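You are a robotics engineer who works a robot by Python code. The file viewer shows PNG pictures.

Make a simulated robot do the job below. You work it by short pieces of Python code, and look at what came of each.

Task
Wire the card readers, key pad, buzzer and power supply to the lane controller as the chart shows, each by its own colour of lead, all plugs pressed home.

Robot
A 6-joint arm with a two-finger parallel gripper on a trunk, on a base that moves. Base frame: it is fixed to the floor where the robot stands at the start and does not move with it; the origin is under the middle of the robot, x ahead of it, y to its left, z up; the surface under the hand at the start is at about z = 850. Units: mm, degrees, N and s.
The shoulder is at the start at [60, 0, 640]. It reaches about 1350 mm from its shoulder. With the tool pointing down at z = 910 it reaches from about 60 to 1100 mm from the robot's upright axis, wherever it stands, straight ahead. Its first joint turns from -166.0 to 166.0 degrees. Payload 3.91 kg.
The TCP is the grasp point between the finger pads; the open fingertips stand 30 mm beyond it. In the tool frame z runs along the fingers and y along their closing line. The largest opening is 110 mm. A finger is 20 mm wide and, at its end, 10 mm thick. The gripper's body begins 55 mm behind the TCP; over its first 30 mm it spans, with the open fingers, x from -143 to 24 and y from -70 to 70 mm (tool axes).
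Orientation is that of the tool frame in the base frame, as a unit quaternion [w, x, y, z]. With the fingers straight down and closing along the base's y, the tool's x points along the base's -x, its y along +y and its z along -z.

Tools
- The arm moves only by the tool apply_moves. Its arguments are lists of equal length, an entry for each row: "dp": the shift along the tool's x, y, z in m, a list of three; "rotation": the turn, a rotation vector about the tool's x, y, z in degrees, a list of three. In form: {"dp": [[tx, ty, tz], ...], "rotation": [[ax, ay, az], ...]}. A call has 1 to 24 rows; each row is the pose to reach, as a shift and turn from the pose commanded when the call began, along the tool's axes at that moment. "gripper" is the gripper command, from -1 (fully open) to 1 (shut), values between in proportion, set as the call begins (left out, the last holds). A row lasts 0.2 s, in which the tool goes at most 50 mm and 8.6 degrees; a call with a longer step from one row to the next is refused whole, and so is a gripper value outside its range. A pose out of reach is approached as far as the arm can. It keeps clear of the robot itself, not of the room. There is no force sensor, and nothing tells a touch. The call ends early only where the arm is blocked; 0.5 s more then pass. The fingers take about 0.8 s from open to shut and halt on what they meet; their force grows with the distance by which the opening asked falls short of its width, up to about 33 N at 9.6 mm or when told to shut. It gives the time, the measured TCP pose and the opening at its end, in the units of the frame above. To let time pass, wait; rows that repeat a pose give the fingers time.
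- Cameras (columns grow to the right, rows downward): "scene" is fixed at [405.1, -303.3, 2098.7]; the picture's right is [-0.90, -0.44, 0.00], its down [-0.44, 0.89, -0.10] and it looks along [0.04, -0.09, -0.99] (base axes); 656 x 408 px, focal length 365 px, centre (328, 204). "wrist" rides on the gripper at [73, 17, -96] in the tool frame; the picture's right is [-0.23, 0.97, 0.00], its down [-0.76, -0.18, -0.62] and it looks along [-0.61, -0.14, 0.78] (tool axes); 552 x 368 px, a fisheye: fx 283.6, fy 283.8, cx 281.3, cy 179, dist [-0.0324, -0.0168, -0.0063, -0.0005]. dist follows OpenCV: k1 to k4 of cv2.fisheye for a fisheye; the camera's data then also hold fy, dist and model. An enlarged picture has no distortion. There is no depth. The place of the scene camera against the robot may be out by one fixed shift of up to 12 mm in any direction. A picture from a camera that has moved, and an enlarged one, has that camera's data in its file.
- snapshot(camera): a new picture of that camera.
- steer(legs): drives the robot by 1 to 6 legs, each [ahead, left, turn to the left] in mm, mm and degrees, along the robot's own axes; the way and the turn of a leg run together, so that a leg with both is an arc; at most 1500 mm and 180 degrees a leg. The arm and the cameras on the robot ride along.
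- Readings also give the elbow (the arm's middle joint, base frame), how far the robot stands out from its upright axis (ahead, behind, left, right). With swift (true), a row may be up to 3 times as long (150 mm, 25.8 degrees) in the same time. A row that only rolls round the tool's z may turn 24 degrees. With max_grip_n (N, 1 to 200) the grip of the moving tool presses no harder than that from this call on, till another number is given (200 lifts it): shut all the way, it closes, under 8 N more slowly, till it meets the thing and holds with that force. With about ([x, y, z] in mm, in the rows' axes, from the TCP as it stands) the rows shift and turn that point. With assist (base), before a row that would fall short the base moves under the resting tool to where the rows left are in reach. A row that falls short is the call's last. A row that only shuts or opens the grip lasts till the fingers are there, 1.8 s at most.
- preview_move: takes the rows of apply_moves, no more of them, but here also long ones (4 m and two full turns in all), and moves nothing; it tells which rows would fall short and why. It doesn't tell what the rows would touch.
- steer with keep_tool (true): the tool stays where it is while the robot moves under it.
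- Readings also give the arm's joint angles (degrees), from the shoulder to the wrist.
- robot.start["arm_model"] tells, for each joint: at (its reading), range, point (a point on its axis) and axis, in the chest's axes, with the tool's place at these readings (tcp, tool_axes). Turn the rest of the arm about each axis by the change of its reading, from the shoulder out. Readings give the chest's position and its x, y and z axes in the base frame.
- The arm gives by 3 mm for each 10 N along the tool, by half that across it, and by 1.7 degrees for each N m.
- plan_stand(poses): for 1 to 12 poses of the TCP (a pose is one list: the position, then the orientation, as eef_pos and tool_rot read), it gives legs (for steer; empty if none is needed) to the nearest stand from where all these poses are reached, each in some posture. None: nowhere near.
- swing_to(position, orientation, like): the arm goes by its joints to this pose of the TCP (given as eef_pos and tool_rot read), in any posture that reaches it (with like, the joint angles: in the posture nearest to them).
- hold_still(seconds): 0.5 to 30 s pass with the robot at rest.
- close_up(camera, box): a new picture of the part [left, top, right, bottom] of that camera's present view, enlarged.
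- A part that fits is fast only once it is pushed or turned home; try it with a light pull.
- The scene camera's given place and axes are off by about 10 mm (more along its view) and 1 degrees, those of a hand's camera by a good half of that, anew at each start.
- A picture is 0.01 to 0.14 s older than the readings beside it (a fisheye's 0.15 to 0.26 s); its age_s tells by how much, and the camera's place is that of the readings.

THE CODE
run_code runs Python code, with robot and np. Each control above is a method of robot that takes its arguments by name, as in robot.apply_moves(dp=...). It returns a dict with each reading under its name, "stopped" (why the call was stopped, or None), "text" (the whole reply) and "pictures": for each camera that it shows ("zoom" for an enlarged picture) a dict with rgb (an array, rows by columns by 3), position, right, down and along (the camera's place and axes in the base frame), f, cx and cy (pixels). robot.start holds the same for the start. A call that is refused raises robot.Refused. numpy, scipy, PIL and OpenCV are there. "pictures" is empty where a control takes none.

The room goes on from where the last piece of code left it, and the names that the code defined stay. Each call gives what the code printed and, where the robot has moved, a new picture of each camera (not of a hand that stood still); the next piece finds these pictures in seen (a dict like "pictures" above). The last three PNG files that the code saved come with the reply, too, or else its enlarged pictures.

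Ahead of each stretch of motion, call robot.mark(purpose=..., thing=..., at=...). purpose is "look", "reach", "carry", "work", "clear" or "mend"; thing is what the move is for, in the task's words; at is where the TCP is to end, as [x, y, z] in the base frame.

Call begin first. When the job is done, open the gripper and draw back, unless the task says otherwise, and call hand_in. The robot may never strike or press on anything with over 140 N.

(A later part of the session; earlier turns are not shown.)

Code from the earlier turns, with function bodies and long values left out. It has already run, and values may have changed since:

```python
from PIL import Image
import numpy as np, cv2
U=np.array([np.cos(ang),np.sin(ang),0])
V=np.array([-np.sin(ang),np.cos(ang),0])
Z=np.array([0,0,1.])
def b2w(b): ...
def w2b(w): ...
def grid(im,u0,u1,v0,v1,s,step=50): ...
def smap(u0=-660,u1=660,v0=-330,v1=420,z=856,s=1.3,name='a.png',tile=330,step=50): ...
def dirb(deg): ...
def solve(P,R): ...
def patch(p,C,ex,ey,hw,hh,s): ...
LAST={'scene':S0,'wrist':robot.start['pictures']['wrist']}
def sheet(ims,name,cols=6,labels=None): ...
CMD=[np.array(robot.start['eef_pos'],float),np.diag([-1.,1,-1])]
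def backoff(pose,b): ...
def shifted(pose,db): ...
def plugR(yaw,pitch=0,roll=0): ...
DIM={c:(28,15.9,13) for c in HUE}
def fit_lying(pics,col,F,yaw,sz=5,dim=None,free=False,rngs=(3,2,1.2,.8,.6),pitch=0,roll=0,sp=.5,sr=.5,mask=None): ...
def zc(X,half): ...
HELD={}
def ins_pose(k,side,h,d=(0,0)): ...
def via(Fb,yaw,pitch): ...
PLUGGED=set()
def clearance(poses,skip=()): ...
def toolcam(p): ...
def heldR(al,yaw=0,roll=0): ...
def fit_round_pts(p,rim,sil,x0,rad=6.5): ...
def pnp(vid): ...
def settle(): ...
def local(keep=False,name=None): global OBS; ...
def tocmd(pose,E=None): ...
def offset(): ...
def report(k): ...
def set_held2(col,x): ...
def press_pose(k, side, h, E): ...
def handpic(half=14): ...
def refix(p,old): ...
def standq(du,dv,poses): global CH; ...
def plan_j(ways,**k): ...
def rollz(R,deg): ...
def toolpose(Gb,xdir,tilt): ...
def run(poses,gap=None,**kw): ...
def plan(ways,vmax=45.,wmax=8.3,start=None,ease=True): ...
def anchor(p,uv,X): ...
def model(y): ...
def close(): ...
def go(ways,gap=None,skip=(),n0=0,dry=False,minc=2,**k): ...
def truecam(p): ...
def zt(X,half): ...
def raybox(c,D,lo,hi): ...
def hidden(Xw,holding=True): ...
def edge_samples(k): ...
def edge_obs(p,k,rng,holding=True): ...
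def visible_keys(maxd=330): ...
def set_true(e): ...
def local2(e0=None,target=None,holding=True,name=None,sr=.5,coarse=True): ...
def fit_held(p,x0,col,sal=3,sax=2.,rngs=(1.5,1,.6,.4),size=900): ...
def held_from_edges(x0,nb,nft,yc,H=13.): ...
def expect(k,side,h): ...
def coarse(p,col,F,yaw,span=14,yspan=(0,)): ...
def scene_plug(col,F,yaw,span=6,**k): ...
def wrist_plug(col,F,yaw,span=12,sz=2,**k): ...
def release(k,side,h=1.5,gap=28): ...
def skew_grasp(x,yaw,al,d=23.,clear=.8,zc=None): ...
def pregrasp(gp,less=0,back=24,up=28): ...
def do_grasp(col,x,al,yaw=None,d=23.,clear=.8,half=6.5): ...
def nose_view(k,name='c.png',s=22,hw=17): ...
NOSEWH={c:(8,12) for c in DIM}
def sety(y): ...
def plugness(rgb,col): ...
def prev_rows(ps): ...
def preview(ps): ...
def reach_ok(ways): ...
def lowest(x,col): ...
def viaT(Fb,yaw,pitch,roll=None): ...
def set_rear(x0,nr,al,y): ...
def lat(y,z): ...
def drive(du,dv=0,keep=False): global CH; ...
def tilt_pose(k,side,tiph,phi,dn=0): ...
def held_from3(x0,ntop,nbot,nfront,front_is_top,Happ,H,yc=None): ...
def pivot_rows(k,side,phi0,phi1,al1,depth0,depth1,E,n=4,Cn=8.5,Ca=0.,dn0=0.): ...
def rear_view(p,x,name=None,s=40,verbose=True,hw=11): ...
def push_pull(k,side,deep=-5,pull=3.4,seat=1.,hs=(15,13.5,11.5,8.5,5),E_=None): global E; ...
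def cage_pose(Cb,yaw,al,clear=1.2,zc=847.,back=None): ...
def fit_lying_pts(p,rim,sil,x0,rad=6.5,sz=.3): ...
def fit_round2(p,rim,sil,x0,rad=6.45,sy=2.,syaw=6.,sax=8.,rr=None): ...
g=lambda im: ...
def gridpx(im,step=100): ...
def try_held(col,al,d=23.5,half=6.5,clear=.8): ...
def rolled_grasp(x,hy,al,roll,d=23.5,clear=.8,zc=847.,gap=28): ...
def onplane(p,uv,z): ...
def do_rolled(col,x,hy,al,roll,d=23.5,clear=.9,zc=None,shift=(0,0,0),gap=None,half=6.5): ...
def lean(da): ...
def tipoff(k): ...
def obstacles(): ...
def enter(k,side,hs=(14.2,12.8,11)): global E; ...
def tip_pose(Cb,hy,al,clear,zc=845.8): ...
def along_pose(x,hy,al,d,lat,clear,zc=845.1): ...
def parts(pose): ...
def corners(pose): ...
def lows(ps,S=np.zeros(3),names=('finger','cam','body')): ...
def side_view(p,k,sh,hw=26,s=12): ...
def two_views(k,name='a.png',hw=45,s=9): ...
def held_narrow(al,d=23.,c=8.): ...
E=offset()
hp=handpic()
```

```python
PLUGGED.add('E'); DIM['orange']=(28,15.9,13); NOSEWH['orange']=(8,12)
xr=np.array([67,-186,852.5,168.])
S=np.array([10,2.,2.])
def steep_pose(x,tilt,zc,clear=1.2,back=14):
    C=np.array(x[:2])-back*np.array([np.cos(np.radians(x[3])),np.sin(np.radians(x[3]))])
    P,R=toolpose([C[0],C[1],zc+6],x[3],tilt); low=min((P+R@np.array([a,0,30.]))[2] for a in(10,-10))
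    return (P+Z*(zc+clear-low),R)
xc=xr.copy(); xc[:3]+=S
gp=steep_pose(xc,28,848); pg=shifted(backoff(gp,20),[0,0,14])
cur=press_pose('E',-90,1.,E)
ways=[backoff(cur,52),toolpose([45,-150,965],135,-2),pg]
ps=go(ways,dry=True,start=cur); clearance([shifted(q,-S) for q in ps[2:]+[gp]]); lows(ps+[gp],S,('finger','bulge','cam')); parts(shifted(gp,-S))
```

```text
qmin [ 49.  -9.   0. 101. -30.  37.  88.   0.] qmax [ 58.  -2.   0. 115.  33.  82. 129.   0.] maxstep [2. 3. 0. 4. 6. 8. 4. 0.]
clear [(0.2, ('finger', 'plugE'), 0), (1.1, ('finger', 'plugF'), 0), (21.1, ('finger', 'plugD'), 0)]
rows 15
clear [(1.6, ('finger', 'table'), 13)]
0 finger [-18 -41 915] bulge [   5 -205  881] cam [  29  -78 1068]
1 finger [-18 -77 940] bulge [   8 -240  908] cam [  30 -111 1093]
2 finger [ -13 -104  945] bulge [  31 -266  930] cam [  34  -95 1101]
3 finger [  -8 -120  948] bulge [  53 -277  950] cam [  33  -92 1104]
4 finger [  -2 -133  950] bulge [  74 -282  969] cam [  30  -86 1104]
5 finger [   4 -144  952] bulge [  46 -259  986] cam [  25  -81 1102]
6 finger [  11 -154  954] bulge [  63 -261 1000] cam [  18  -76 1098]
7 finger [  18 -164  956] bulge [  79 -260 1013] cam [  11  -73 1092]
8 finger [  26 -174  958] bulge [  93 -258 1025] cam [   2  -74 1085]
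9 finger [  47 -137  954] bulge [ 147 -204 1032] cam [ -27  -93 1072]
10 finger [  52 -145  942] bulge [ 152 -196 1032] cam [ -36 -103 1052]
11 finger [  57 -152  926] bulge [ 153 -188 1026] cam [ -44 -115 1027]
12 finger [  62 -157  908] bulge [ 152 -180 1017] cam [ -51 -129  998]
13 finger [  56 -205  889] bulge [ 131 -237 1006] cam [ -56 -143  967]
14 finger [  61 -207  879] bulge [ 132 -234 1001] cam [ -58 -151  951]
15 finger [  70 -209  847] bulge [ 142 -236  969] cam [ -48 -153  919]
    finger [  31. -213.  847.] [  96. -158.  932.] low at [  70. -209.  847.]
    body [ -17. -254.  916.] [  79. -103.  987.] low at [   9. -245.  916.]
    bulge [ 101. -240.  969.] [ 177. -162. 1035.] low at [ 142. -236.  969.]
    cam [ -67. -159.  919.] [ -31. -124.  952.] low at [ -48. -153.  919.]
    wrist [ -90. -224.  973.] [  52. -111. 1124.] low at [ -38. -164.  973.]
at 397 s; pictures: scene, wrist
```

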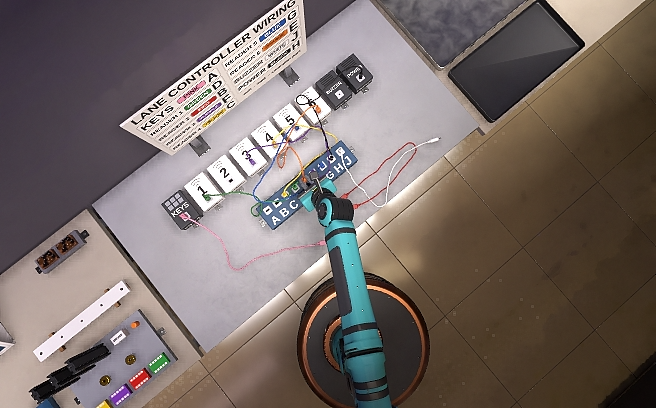

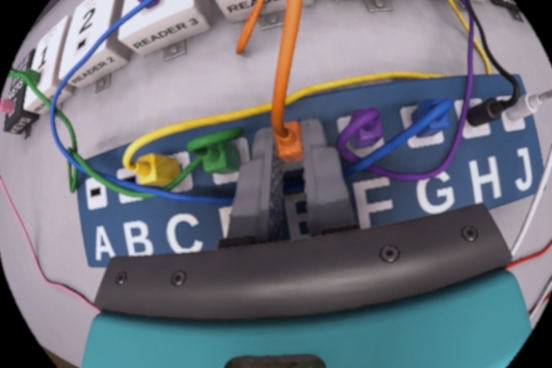

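```python
gp=steep_pose(xc,22,848); pg=shifted(backoff(gp,22),[0,0,10])
ways=[backoff(cur,56),toolpose([45,-150,965],135,-4),pg]
robot.mark(purpose='clear',thing='orange plug in port E',at=[float(v) for v in ways[0][0]])
run([cur],gap=25)
robot.mark(purpose='reach',thing='red plug, to unhook the red lead from the white lead',at=[float(v) for v in gp[0]])
r=go(ways); settle()
x,ov=wrist_plug('red',xc[:3],168,span=10); sheet(ov,'a.png')
smap(-60,620,-300,280,850,2.2,'m1.png')
```

```text
t 397.9 tcp [  8.72 -44.29 928.  ] err [-4.84 -6.69 -0.49] rot [-0.23  0.46  0.16] gap 24.4 q [52.6, -4.4, 0.0, 115.3, 33.9, 35.7, 128.7] 
qmin [ 51.  -9.   0. 101. -23.  37.  83.   0.] qmax [ 59.  -2.   0. 115.  33.  81. 129.   0.] maxstep [2. 3. 0. 3. 5. 8. 4. 0.]
clear [(-0.3, ('finger', 'plugE'), 0), (0.9, ('finger', 'plugF'), 0), (21.1, ('finger', 'plugD'), 0)]
rows 15
t 401.7 tcp [  68.57 -189.62  909.4 ] err [-4.9  -6.37 -1.76] rot [-0.35  0.44  0.1 ] gap 24.6 q [50.8, -4.9, 0.0, 113.5, -22.7, 67.4, 82.9] 
t 402.2 tcp [  68.79 -189.63  909.5 ] err [-4.68 -6.38 -1.66] rot [-0.18  0.44  0.03] gap 24.6 q [50.8, -4.9, 0.0, 113.5, -22.7, 67.4, 82.9] 
coarse 0.53 [  87.  -192.   854.5] 168
red [  87.65 -190.93  855.93  162.8     0.09    0.11   28.     15.9    13.  ] [41] 34 0.04 sd [0.66 0.29 0.71 0.72 0.49 0.49]
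at 402 s; pictures: scene, wrist, a.png, m1.png
```

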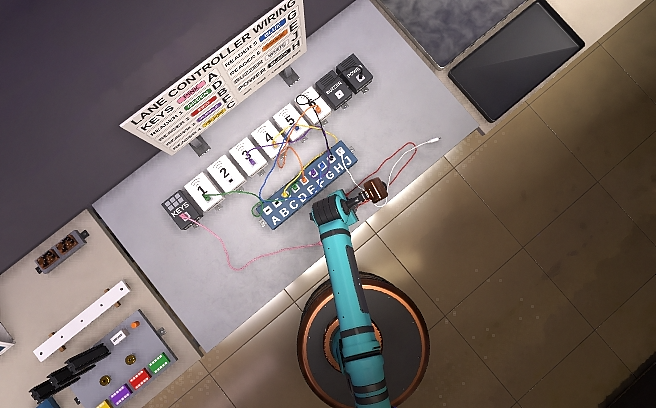

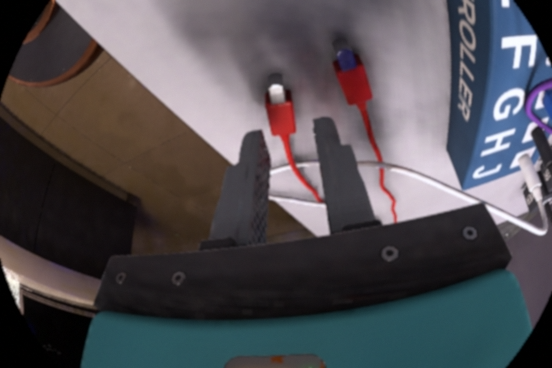

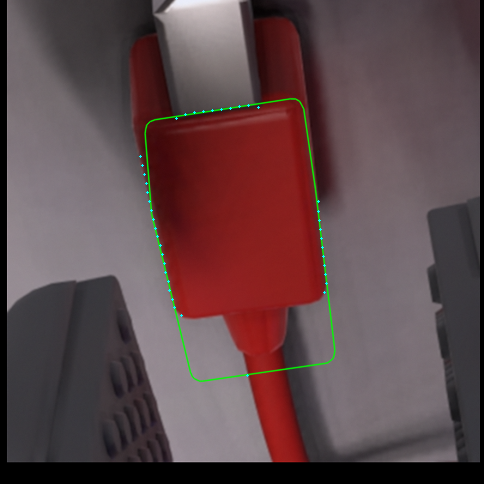

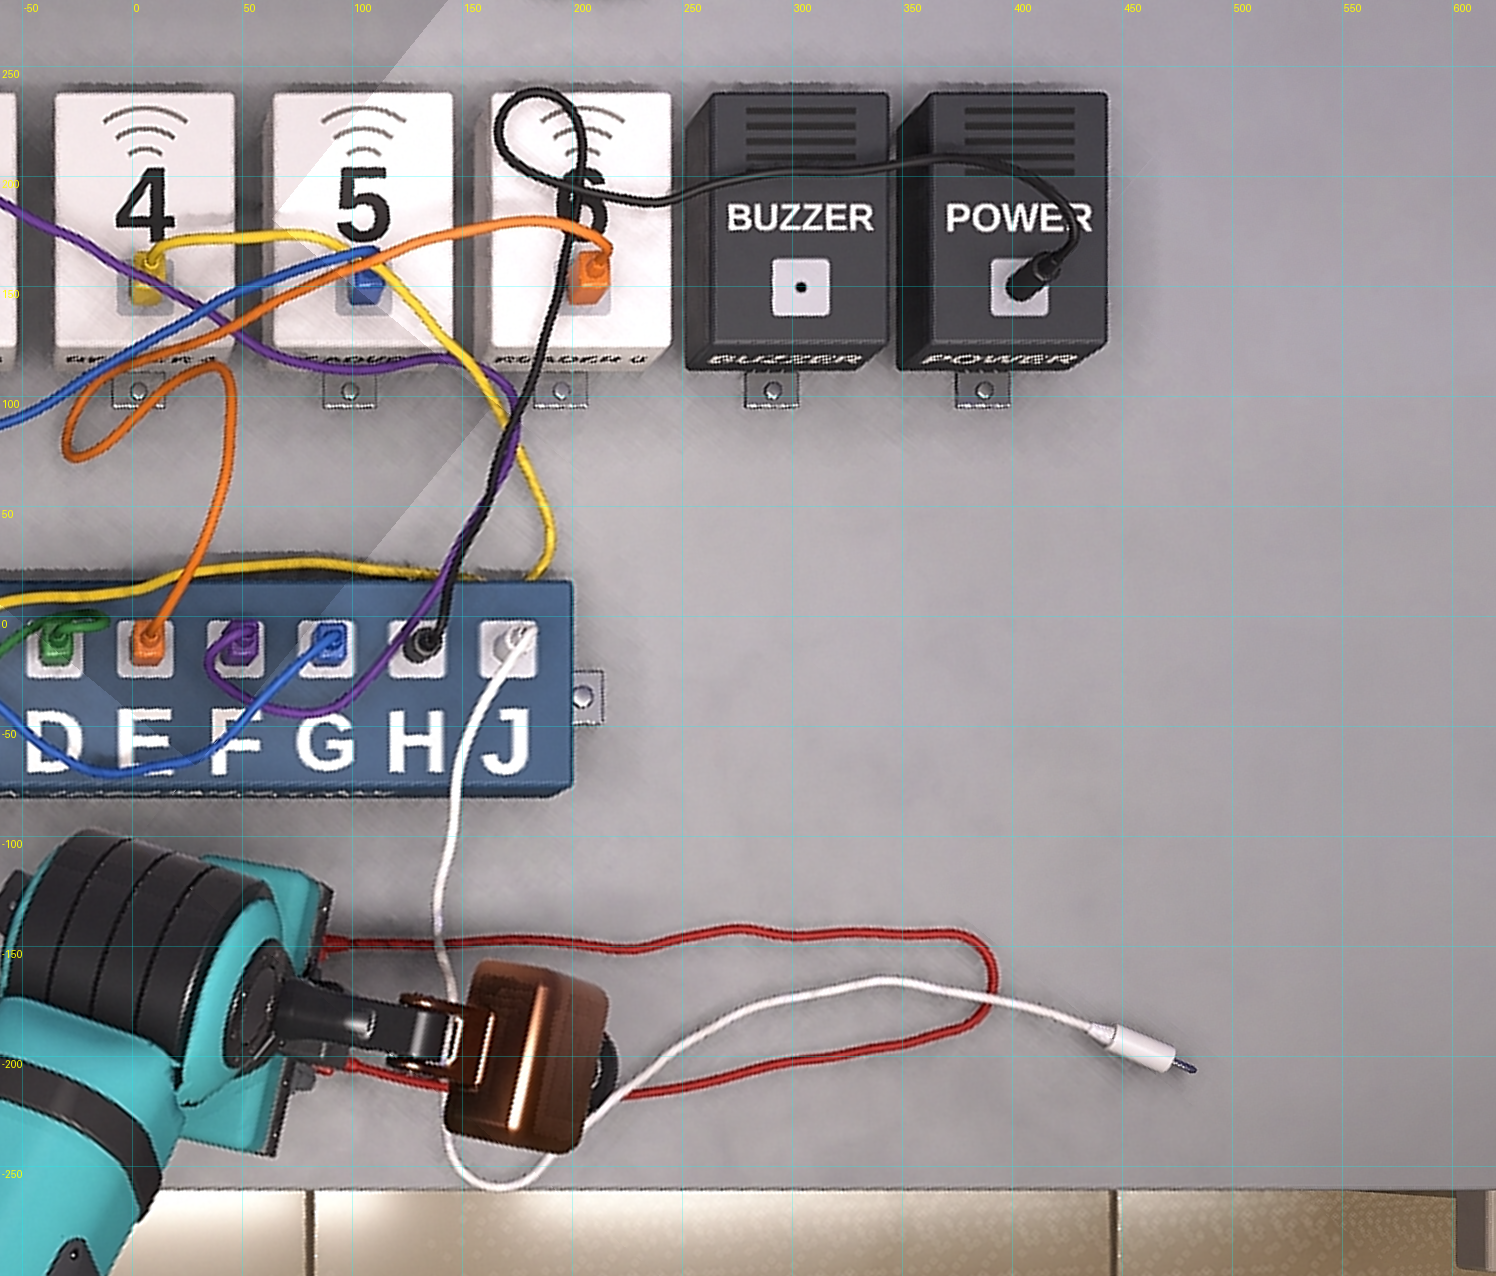

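```python
p=zc(b2w(xc[:3])-14*dirb(166),28)
x,ov=fit_lying([p],'red',np.array([77,-187,854.]),164,sz=1.5,rngs=(5,4,3,2,1.2,.8,.6)); sheet(ov,'a.png')
```

```text
red [  78.53 -187.91  854.93  162.08    0.     -0.08   28.     15.9    13.  ] [58] 58 0.05 sd [0.56 0.25 0.58 0.32 0.46 0.44]
at 402 s; pictures: a.png
```

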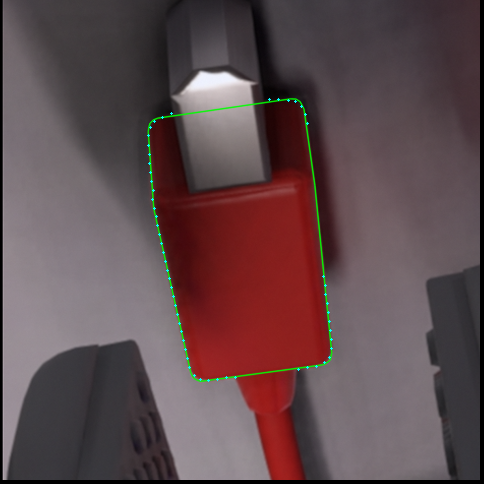

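```python
gp=steep_pose(x,22,848.4,clear=1.4)
ps=plan([backoff(gp,8),gp],vmax=17,wmax=3); assert preview(ps); run(ps); r=close()
assert 14<r['finger_gap']<16
Fw=b2w(x[:3]); HELD.update(col='red',F=(Fw-CMD[0])@CMD[1],R=CMD[1].T@plugR(x[3]))
ways=[via(x[:3]+[8,-1,24],163,0),via([135,-196,888],167,0),via([178,-200,872],170,0),via([182,-200,856.2],171,0)]
robot.mark(purpose='carry',thing='red plug, lifted back over the white lead',at=[float(v) for v in ways[-1][0]])
r=go(ways,vmax=24,wmax=5); settle()
smap(-60,620,-300,280,850,2.2,'m1.png')
```

```text
t 403.6 tcp [  77.78 -195.03  881.6 ] err [-5.16 -5.7   0.24] rot [-0.21  0.73 -0.08] gap 24.7 q [51.8, -3.4, 0.0, 115.3, -23.3, 66.3, 89.0] 
t 404.1 tcp [  78.06 -194.69  881.5 ] err [-4.88 -5.36  0.14] rot [-0.16  0.65  0.09] gap 14.9 q [51.8, -3.4, 0.0, 115.2, -23.2, 66.2, 88.9] 
qmin [ 52.  -3.   0. 110. -24.  59.  71.   0.] qmax [ 62.   1.   0. 114. -22.  67.  88.   0.] maxstep [2. 1. 0. 2. 0. 2. 4. 0.]
clear [(5.5, ('finger', 'table'), 6)]
rows 7
t 406.0 tcp [ 180.52 -208.3   883.6 ] err [-6.06 -7.57  0.97] rot [-0.38  0.57 -0.25] gap 14.9 q [61.8, -0.2, 0.0, 111.5, -21.9, 60.0, 70.8] 
t 406.5 tcp [ 180.7  -208.22  883.5 ] err [-5.88 -7.49  0.87] rot [-0.45  0.48 -0.26] gap 14.9 q [61.8, -0.1, 0.0, 111.5, -21.9, 60.1, 70.7]
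at 407 s; pictures: scene, wrist, m1.png
```

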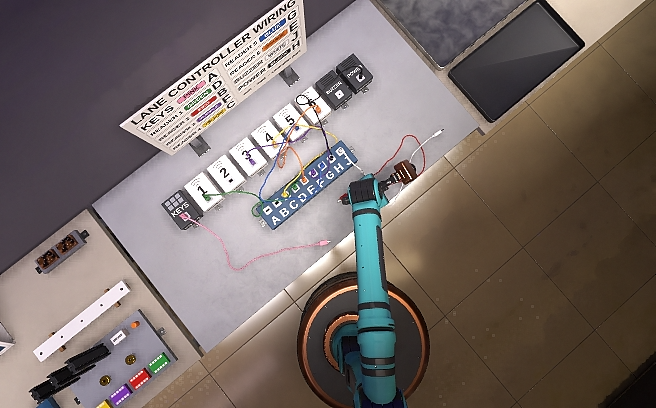

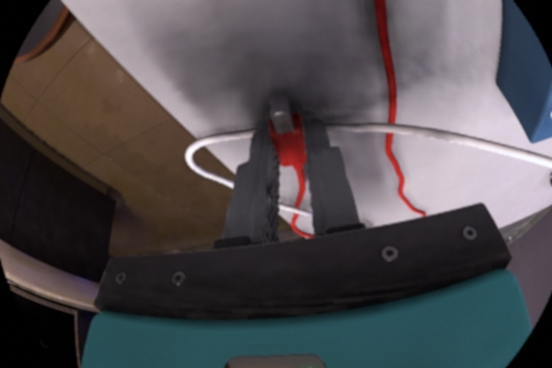

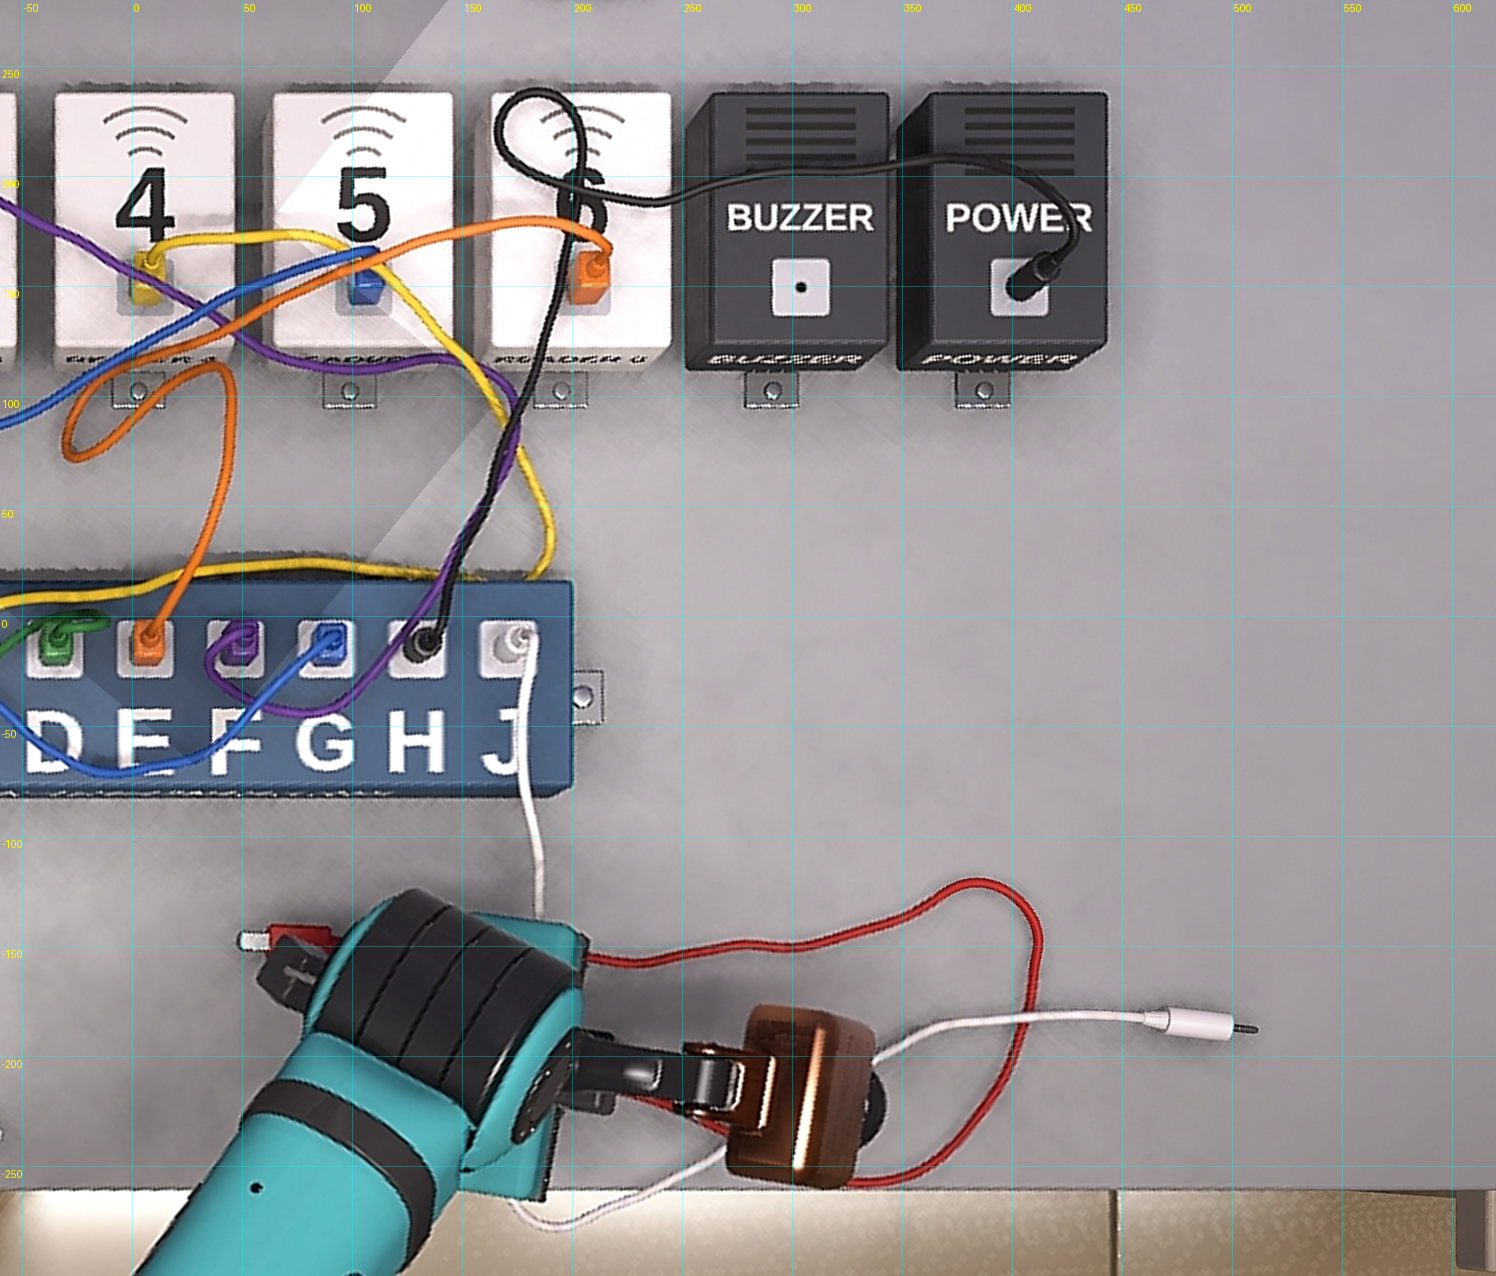

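```python
robot.mark(purpose='mend',thing='red plug, lifted off the white lead',at=[float(v) for v in via([200,-195,925],171,0)[0]])
r=go([via([178,-198,890],171,0),via([190,-195,925],172,-6)],vmax=26,wmax=5); settle()
Image.fromarray(LAST['wrist']['rgb']).resize((1104,736),Image.BICUBIC).save('a.png')
smap(-60,620,-300,280,850,2.2,'m1.png')
```

```text
qmin [ 62.  -0.   0. 103. -22.  60.  62.   0.] qmax [ 64.   1.   0. 110. -15.  68.  71.   0.] maxstep [2. 1. 0. 4. 4. 3. 5. 0.]
clear [(17.5, ('finger', 'table'), 0)]
rows 4
t 408.1 tcp [ 193.87 -201.9   949.3 ] err [-3.43 -5.87 -1.5 ] rot [-0.27  0.46 -0.14] gap 14.8 q [64.2, 0.2, 0.0, 103.4, -14.2, 68.6, 61.9] 
t 408.8 tcp [ 194.09 -201.91  949.4 ] err [-3.21 -5.88 -1.4 ] rot [-0.27  0.46 -0.14] gap 14.8 q [64.2, 0.2, 0.0, 103.4, -14.2, 68.6, 61.9]
at 409 s; pictures: scene, wrist, a.png, m1.png
```

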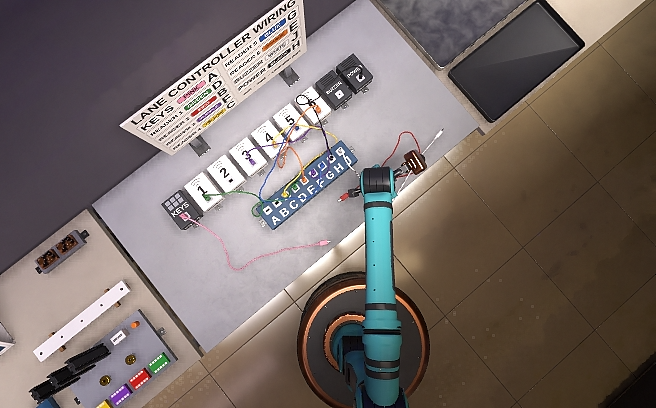

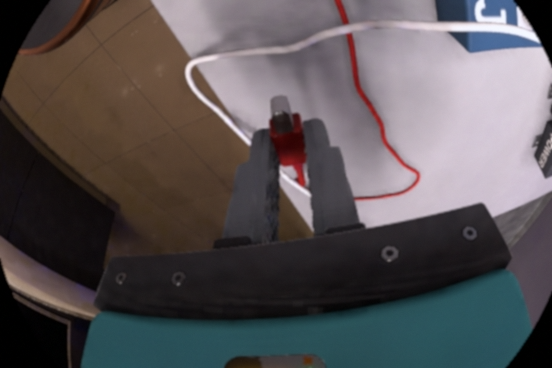

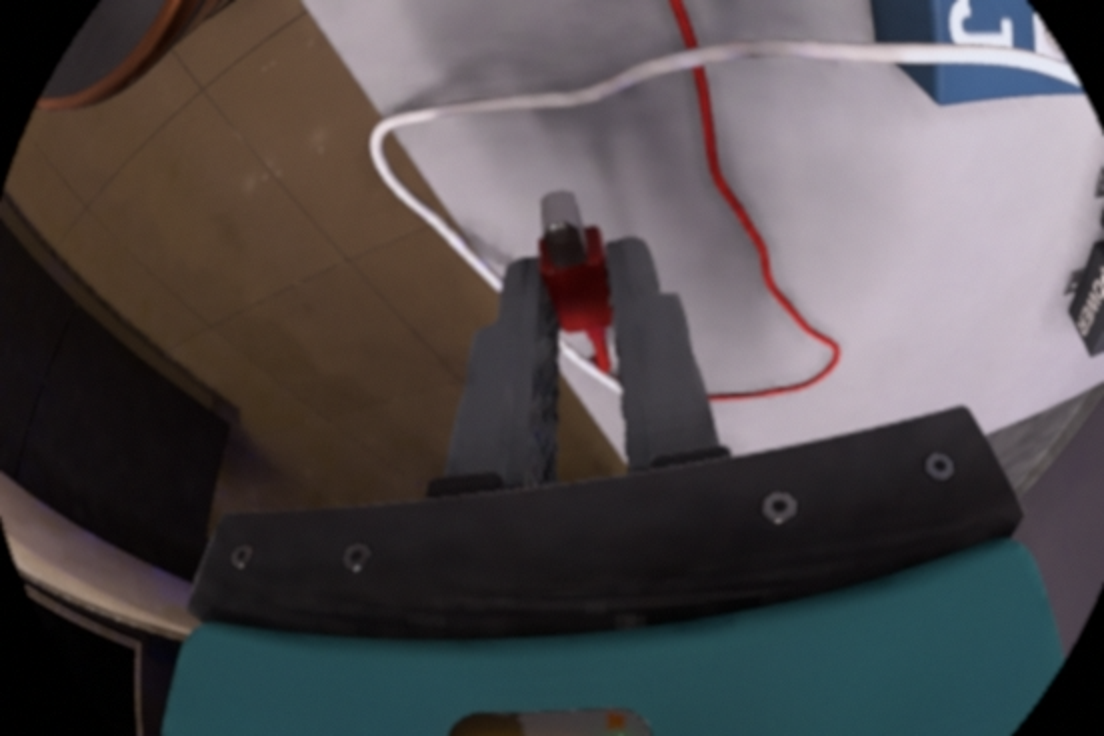

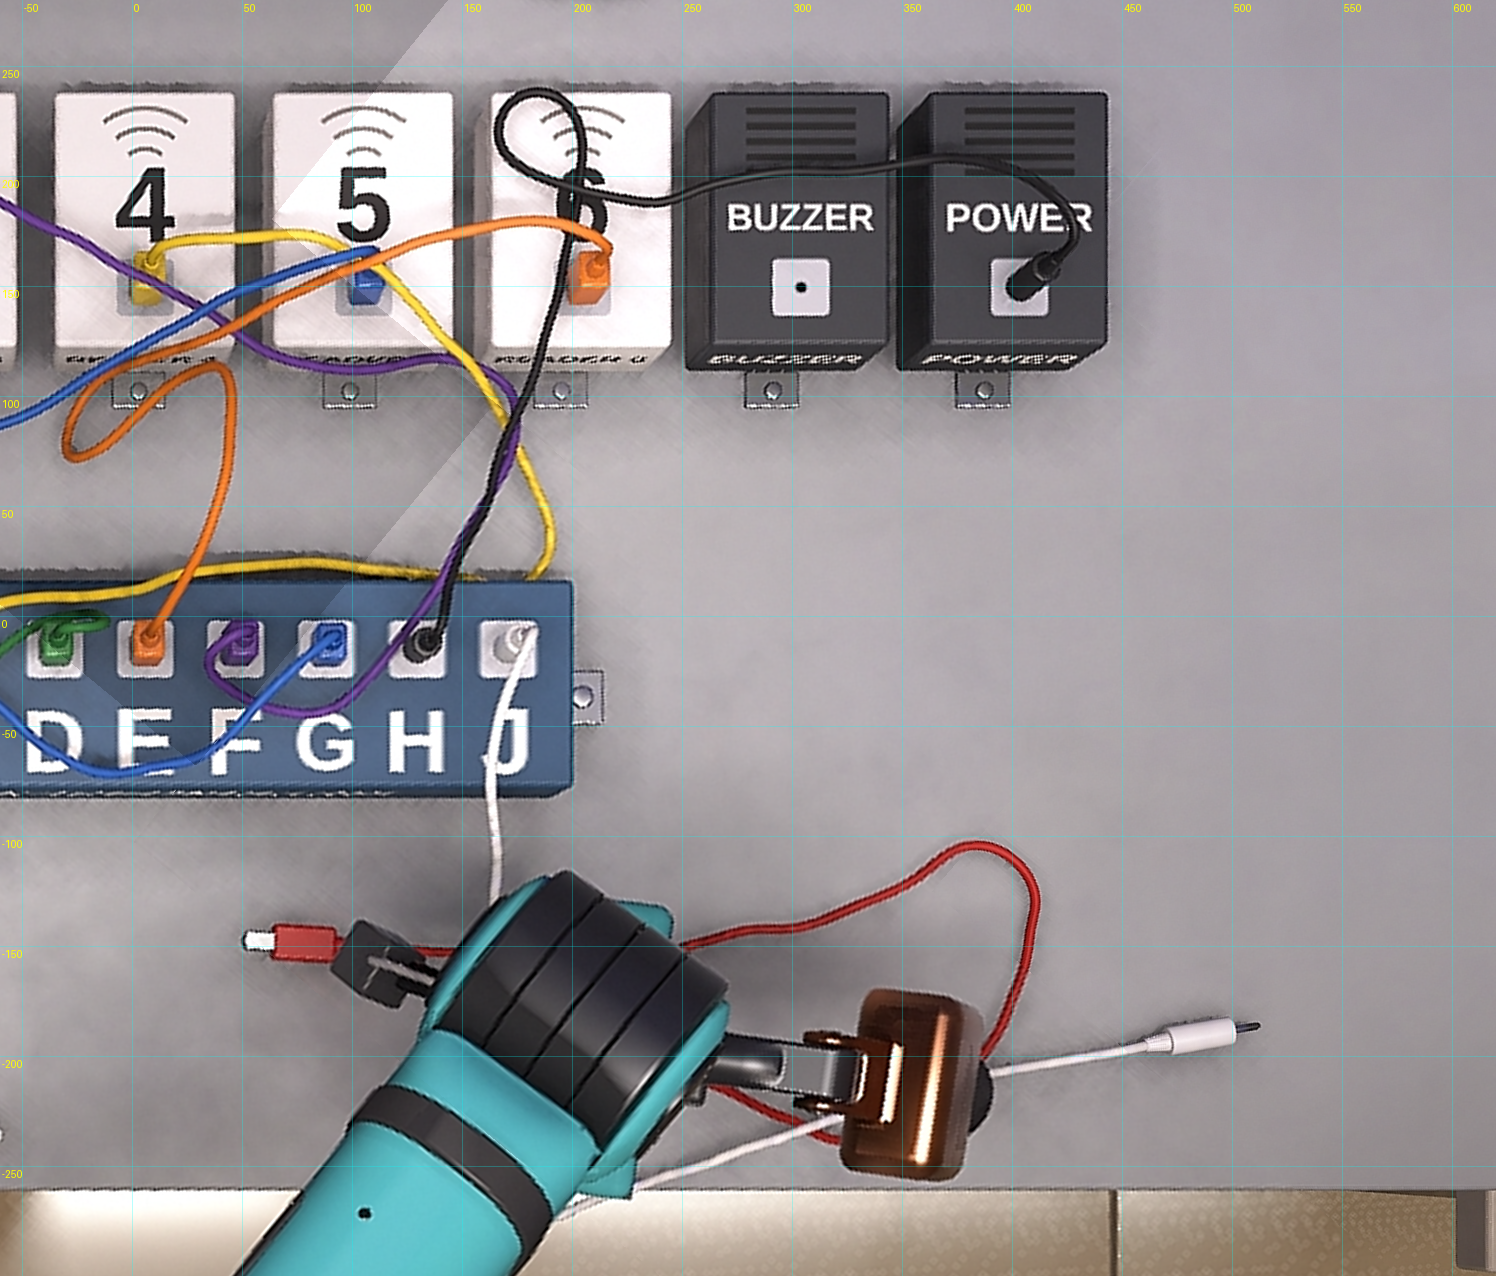

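```python
p=zc(b2w([200,-200,850]),95)
im=patch(p,b2w([200,-200,850.5]),U,V,90,90,5); g=grid(im,110,290,-290,-110,5,20); g.save('a.png'); print(w2b(p['position']))
```

```text
[ 100.9  -169.82 1024.63]
at 409 s; pictures: a.png
```

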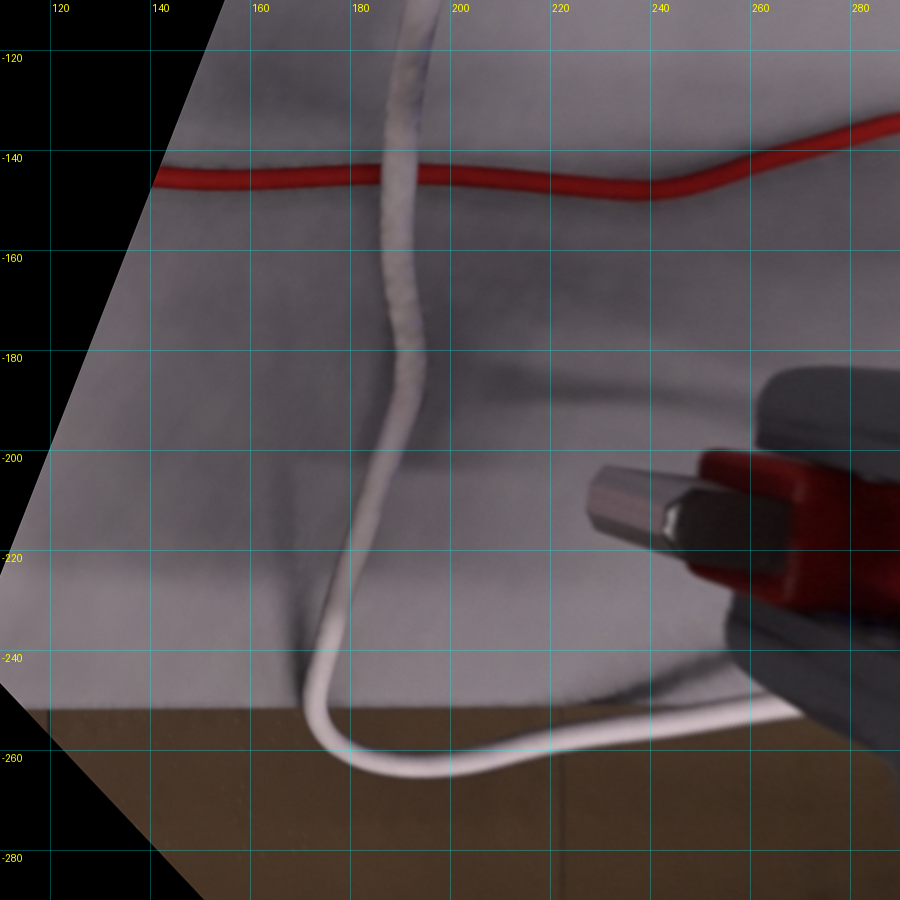

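```python
ways=[via([206,-194,895],178,-2),via([210,-193,866],181,0),via([210,-193,856.6],181,0)]
robot.mark(purpose='carry',thing='red plug, laid down clear of the white lead',at=[float(v) for v in ways[-1][0]])
r=go(ways,vmax=24,wmax=5); settle()
Image.fromarray(LAST['wrist']['rgb']).resize((1104,736),Image.BICUBIC).save('a.png')
smap(-60,620,-300,280,850,2.2,'m1.png')
xw,ov=scene_plug('white',(500,-188),10,span=14)
```

```text
qmin [ 64.   1.   0. 103. -20.  55.  58.   0.] qmax [ 65.   2.   0. 110. -15.  67.  61.   0.] maxstep [0. 1. 0. 2. 2. 4. 2. 0.]
clear [(5.9, ('finger', 'table'), 4)]
rows 5
t 410.3 tcp [ 210.33 -200.02  880.9 ] err [-4.3  -7.1  -2.13] rot [-0.23  0.47 -0.25] gap 14.8 q [64.3, 1.1, 0.0, 110.4, -19.6, 55.6, 57.8] 
t 410.8 tcp [ 210.33 -200.02  880.9 ] err [-4.3  -7.1  -2.13] rot [-0.23  0.47 -0.25] gap 14.8 q [64.3, 1.1, 0.0, 110.3, -19.6, 55.6, 57.8] 
coarse 0.77 [ 498.  -186.   852.5] 15
white [ 497.94 -186.22  852.5    14.56   -0.06   -0.01   28.     12.9    12.9 ] [84] 71 0.08 sd [0.1  0.11 0.05 0.36 0.5  0.5 ]
at 411 s; pictures: scene, wrist, a.png, m1.png
```

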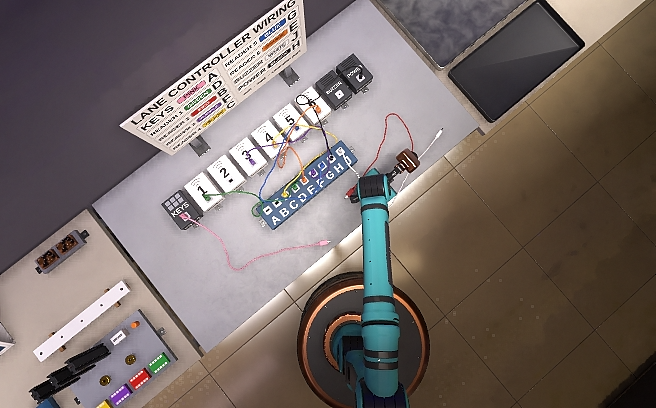

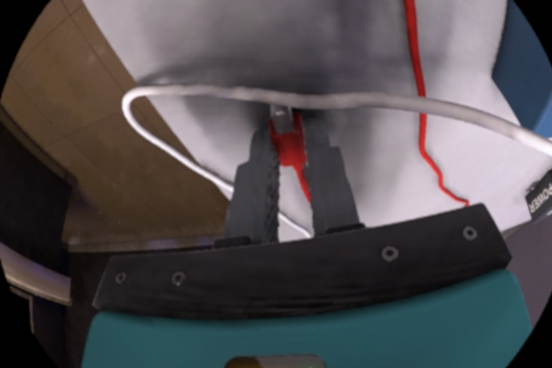

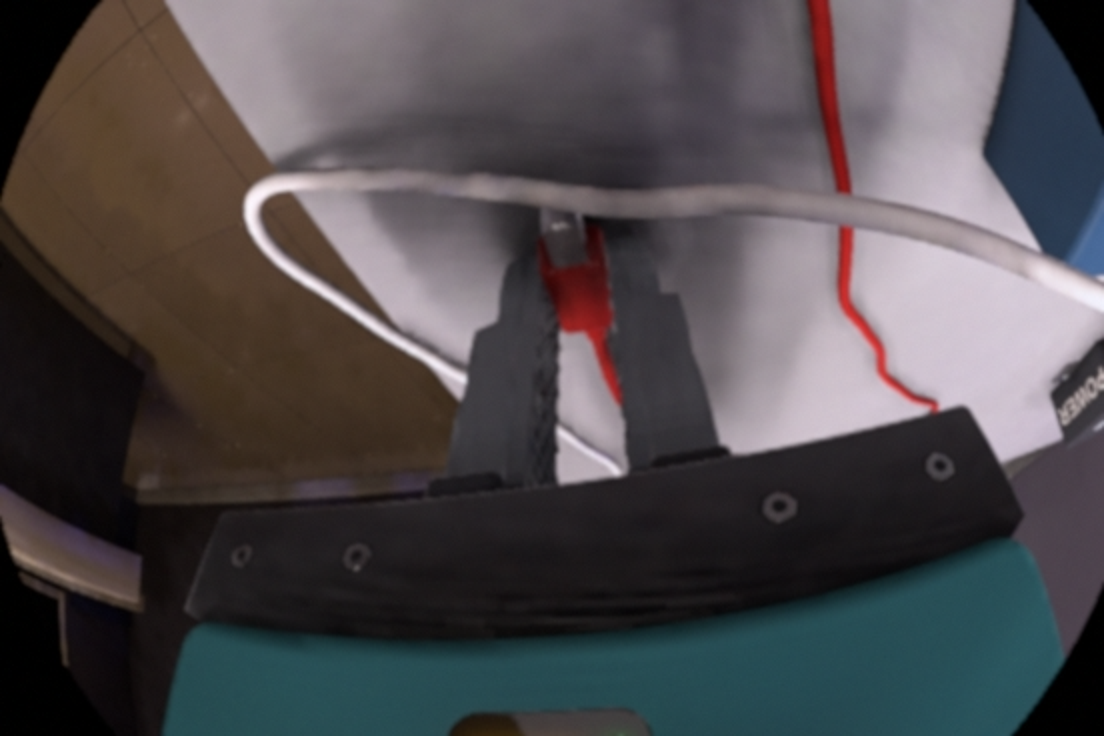

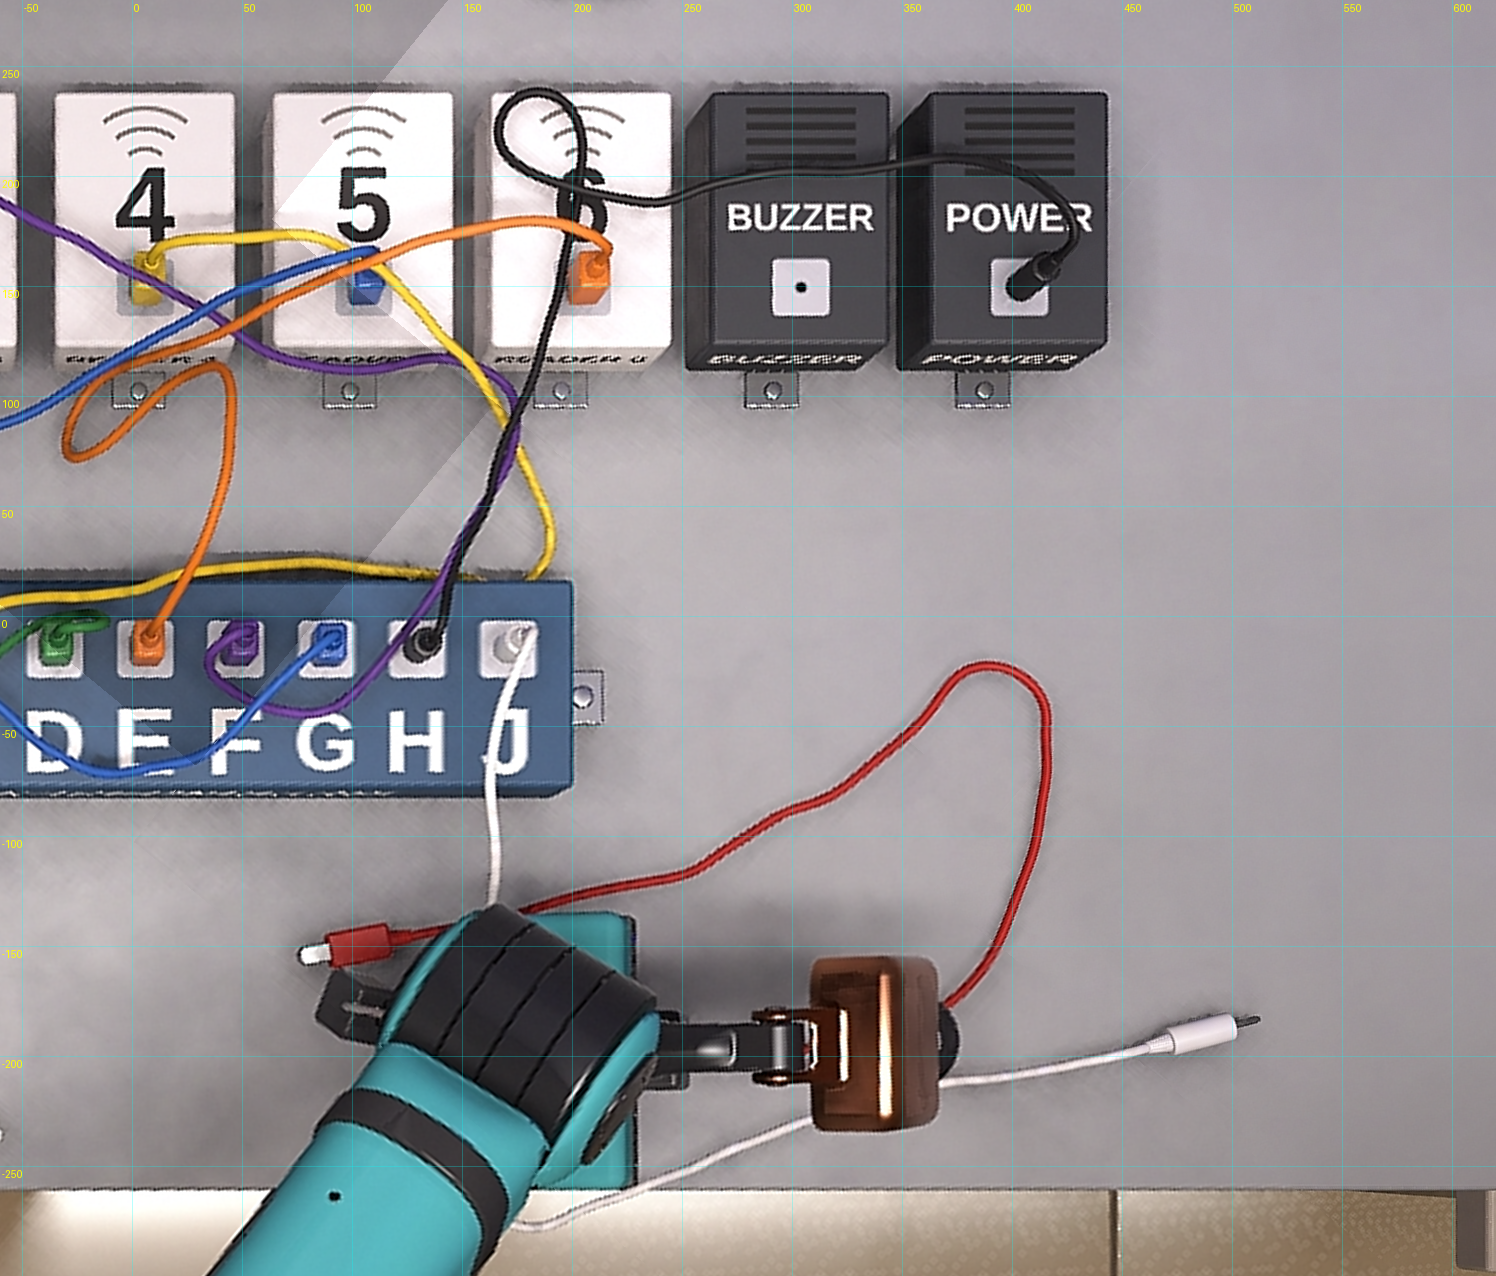

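```python
S=np.array([2,4.,4.])
xc=xw.copy(); xc[:3]+=S
gp=rolled_grasp(xc,14.5,40,0,23,.9,850); pg=pregrasp(gp)
cur=tuple(CMD)
ways=[shifted(cur,[6,0,45]),toolpose([350,-200,925],188,36),pg]
ps=go(ways,dry=True); lows(ps,S)
HSAVE=dict(HELD); try_held('white',41,23)
for side in (-50,-60,-75):
    ip=ins_pose('Z',side,0); print(side,solve(*ip)[0].round()); clearance([ip])
parts(ins_pose('Z',-60,0))
HELD.update(HSAVE)
```

```text
qmin [ 65.   1.   0. 103. -44.  25.  49.   0.] qmax [ 77.  10.   0. 108. -19.  59.  57.   0.] maxstep [2. 2. 0. 3. 6. 7. 3. 0.]
clear []
rows 8
0 finger [ 216 -219  867] cam [  96 -191  952] body [ 172 -268  941]
1 finger [ 233 -220  899] cam [ 112 -193  982] body [ 188 -269  972]
2 finger [ 275 -223  907] cam [ 146 -201  980] body [ 226 -275  976]
3 finger [ 318 -226  911] cam [ 183 -210  972] body [ 266 -280  974]
4 finger [ 360 -226  910] cam [ 220 -217  960] body [ 305 -283  969]
5 finger [ 402 -225  901] cam [ 257 -222  938] body [ 344 -285  954]
6 finger [ 440 -221  885] cam [ 293 -225  910] body [ 381 -285  931]
7 finger [ 458 -219  875] cam [ 310 -226  894] body [ 398 -284  919]
-50 [68. 34.  0. 63. 41. 81. 90.]
clear [(8.8, ('finger', 'devZ'), 0), (22.3, ('bulge', 'table'), 0), (23.6, ('body', 'plugP'), 0)]
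-60 [68. 31.  0. 68. 41. 72. 96.]
clear [(8.8, ('finger', 'devZ'), 0), (22.3, ('bulge', 'table'), 0)]
-75 [ 67.  27.   0.  74.  40.  60. 108.]
clear [(8.8, ('finger', 'devZ'), 0), (22.3, ('bulge', 'table'), 0)]
    finger [271.  72. 898.] [344. 155. 975.] low at [278. 120. 898.]
    body [252.   7. 953.] [ 409.  140. 1026.] low at [270.  38. 953.]
    bulge [331. -42. 868.] [416.  39. 940.] low at [379. -11. 868.]
    cam [ 308.  107. 1052.] [ 341.  138. 1078.] low at [ 338.  115. 1052.]
    wrist [299. -64. 995.] [ 434.   86. 1150.] low at [367.  10. 995.]
at 411 s; pictures: scene, wrist
```

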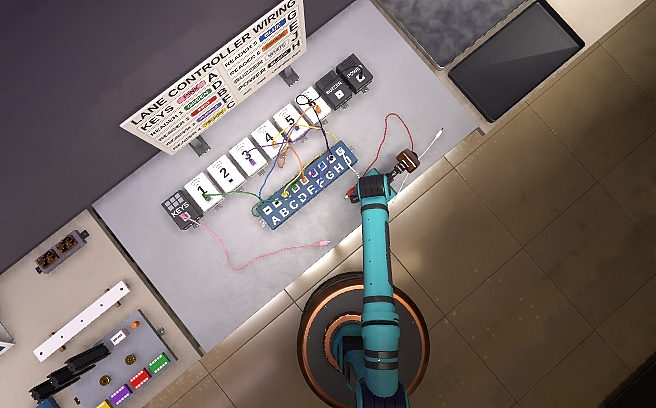

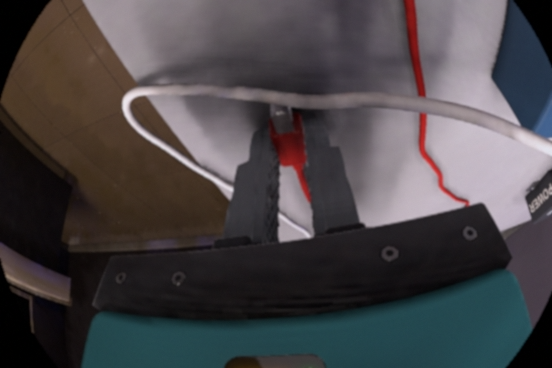

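```python
S=np.array([3,7.,5.]); xc=xw.copy(); xc[:3]+=S
gp=rolled_grasp(xc,14.5,40,0,23,.9,851); pg=pregrasp(gp); ways[-1]=pg
robot.mark(purpose='clear',thing='red plug',at=[float(v) for v in ways[0][0]])
run([cur],gap=25)
robot.mark(purpose='reach',thing='white plug for the buzzer',at=[float(v) for v in gp[0]])
r=go(ways); settle()
smap(-60,620,-300,280,850,2.2,'m1.png')
x,ov=wrist_plug('white',xc[:3],14.5,span=10); sheet(ov,'a.png')
```

```text
t 411.3 tcp [ 210.6  -200.12  881.  ] err [-4.04 -7.2  -2.03] rot [-0.46  0.61 -0.1 ] gap 24.6 q [64.3, 1.2, 0.0, 110.3, -19.5, 55.7, 57.7] 
qmin [ 65.   1.   0. 103. -44.  25.  49.   0.] qmax [ 77.  10.   0. 108. -19.  59.  57.   0.] maxstep [2. 2. 0. 3. 6. 7. 3. 0.]
clear []
rows 8
t 413.5 tcp [ 434.19 -200.27  904.1 ] err [-5.23 -5.13 -2.74] rot [-0.19  0.62 -0.1 ] gap 24.6 q [76.3, 9.6, 0.0, 104.1, -43.3, 25.7, 55.9] 
t 414.0 tcp [ 433.82 -201.42  902.9 ] err [-5.59 -6.27 -3.94] rot [-0.17  0.67 -0.16] gap 24.6 q [76.4, 9.6, 0.0, 104.1, -43.5, 25.5, 56.1] 
coarse 0.18 [ 510.94 -175.22  857.5 ] 14.5
white [ 498.54 -177.3   861.77   15.72   -0.91    0.     28.     12.9    12.9 ] [65] 65 0.06 sd [1.   0.21 0.26 0.28 0.38 0.5 ]
at 414 s; pictures: scene, wrist, m1.png, a.png
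```

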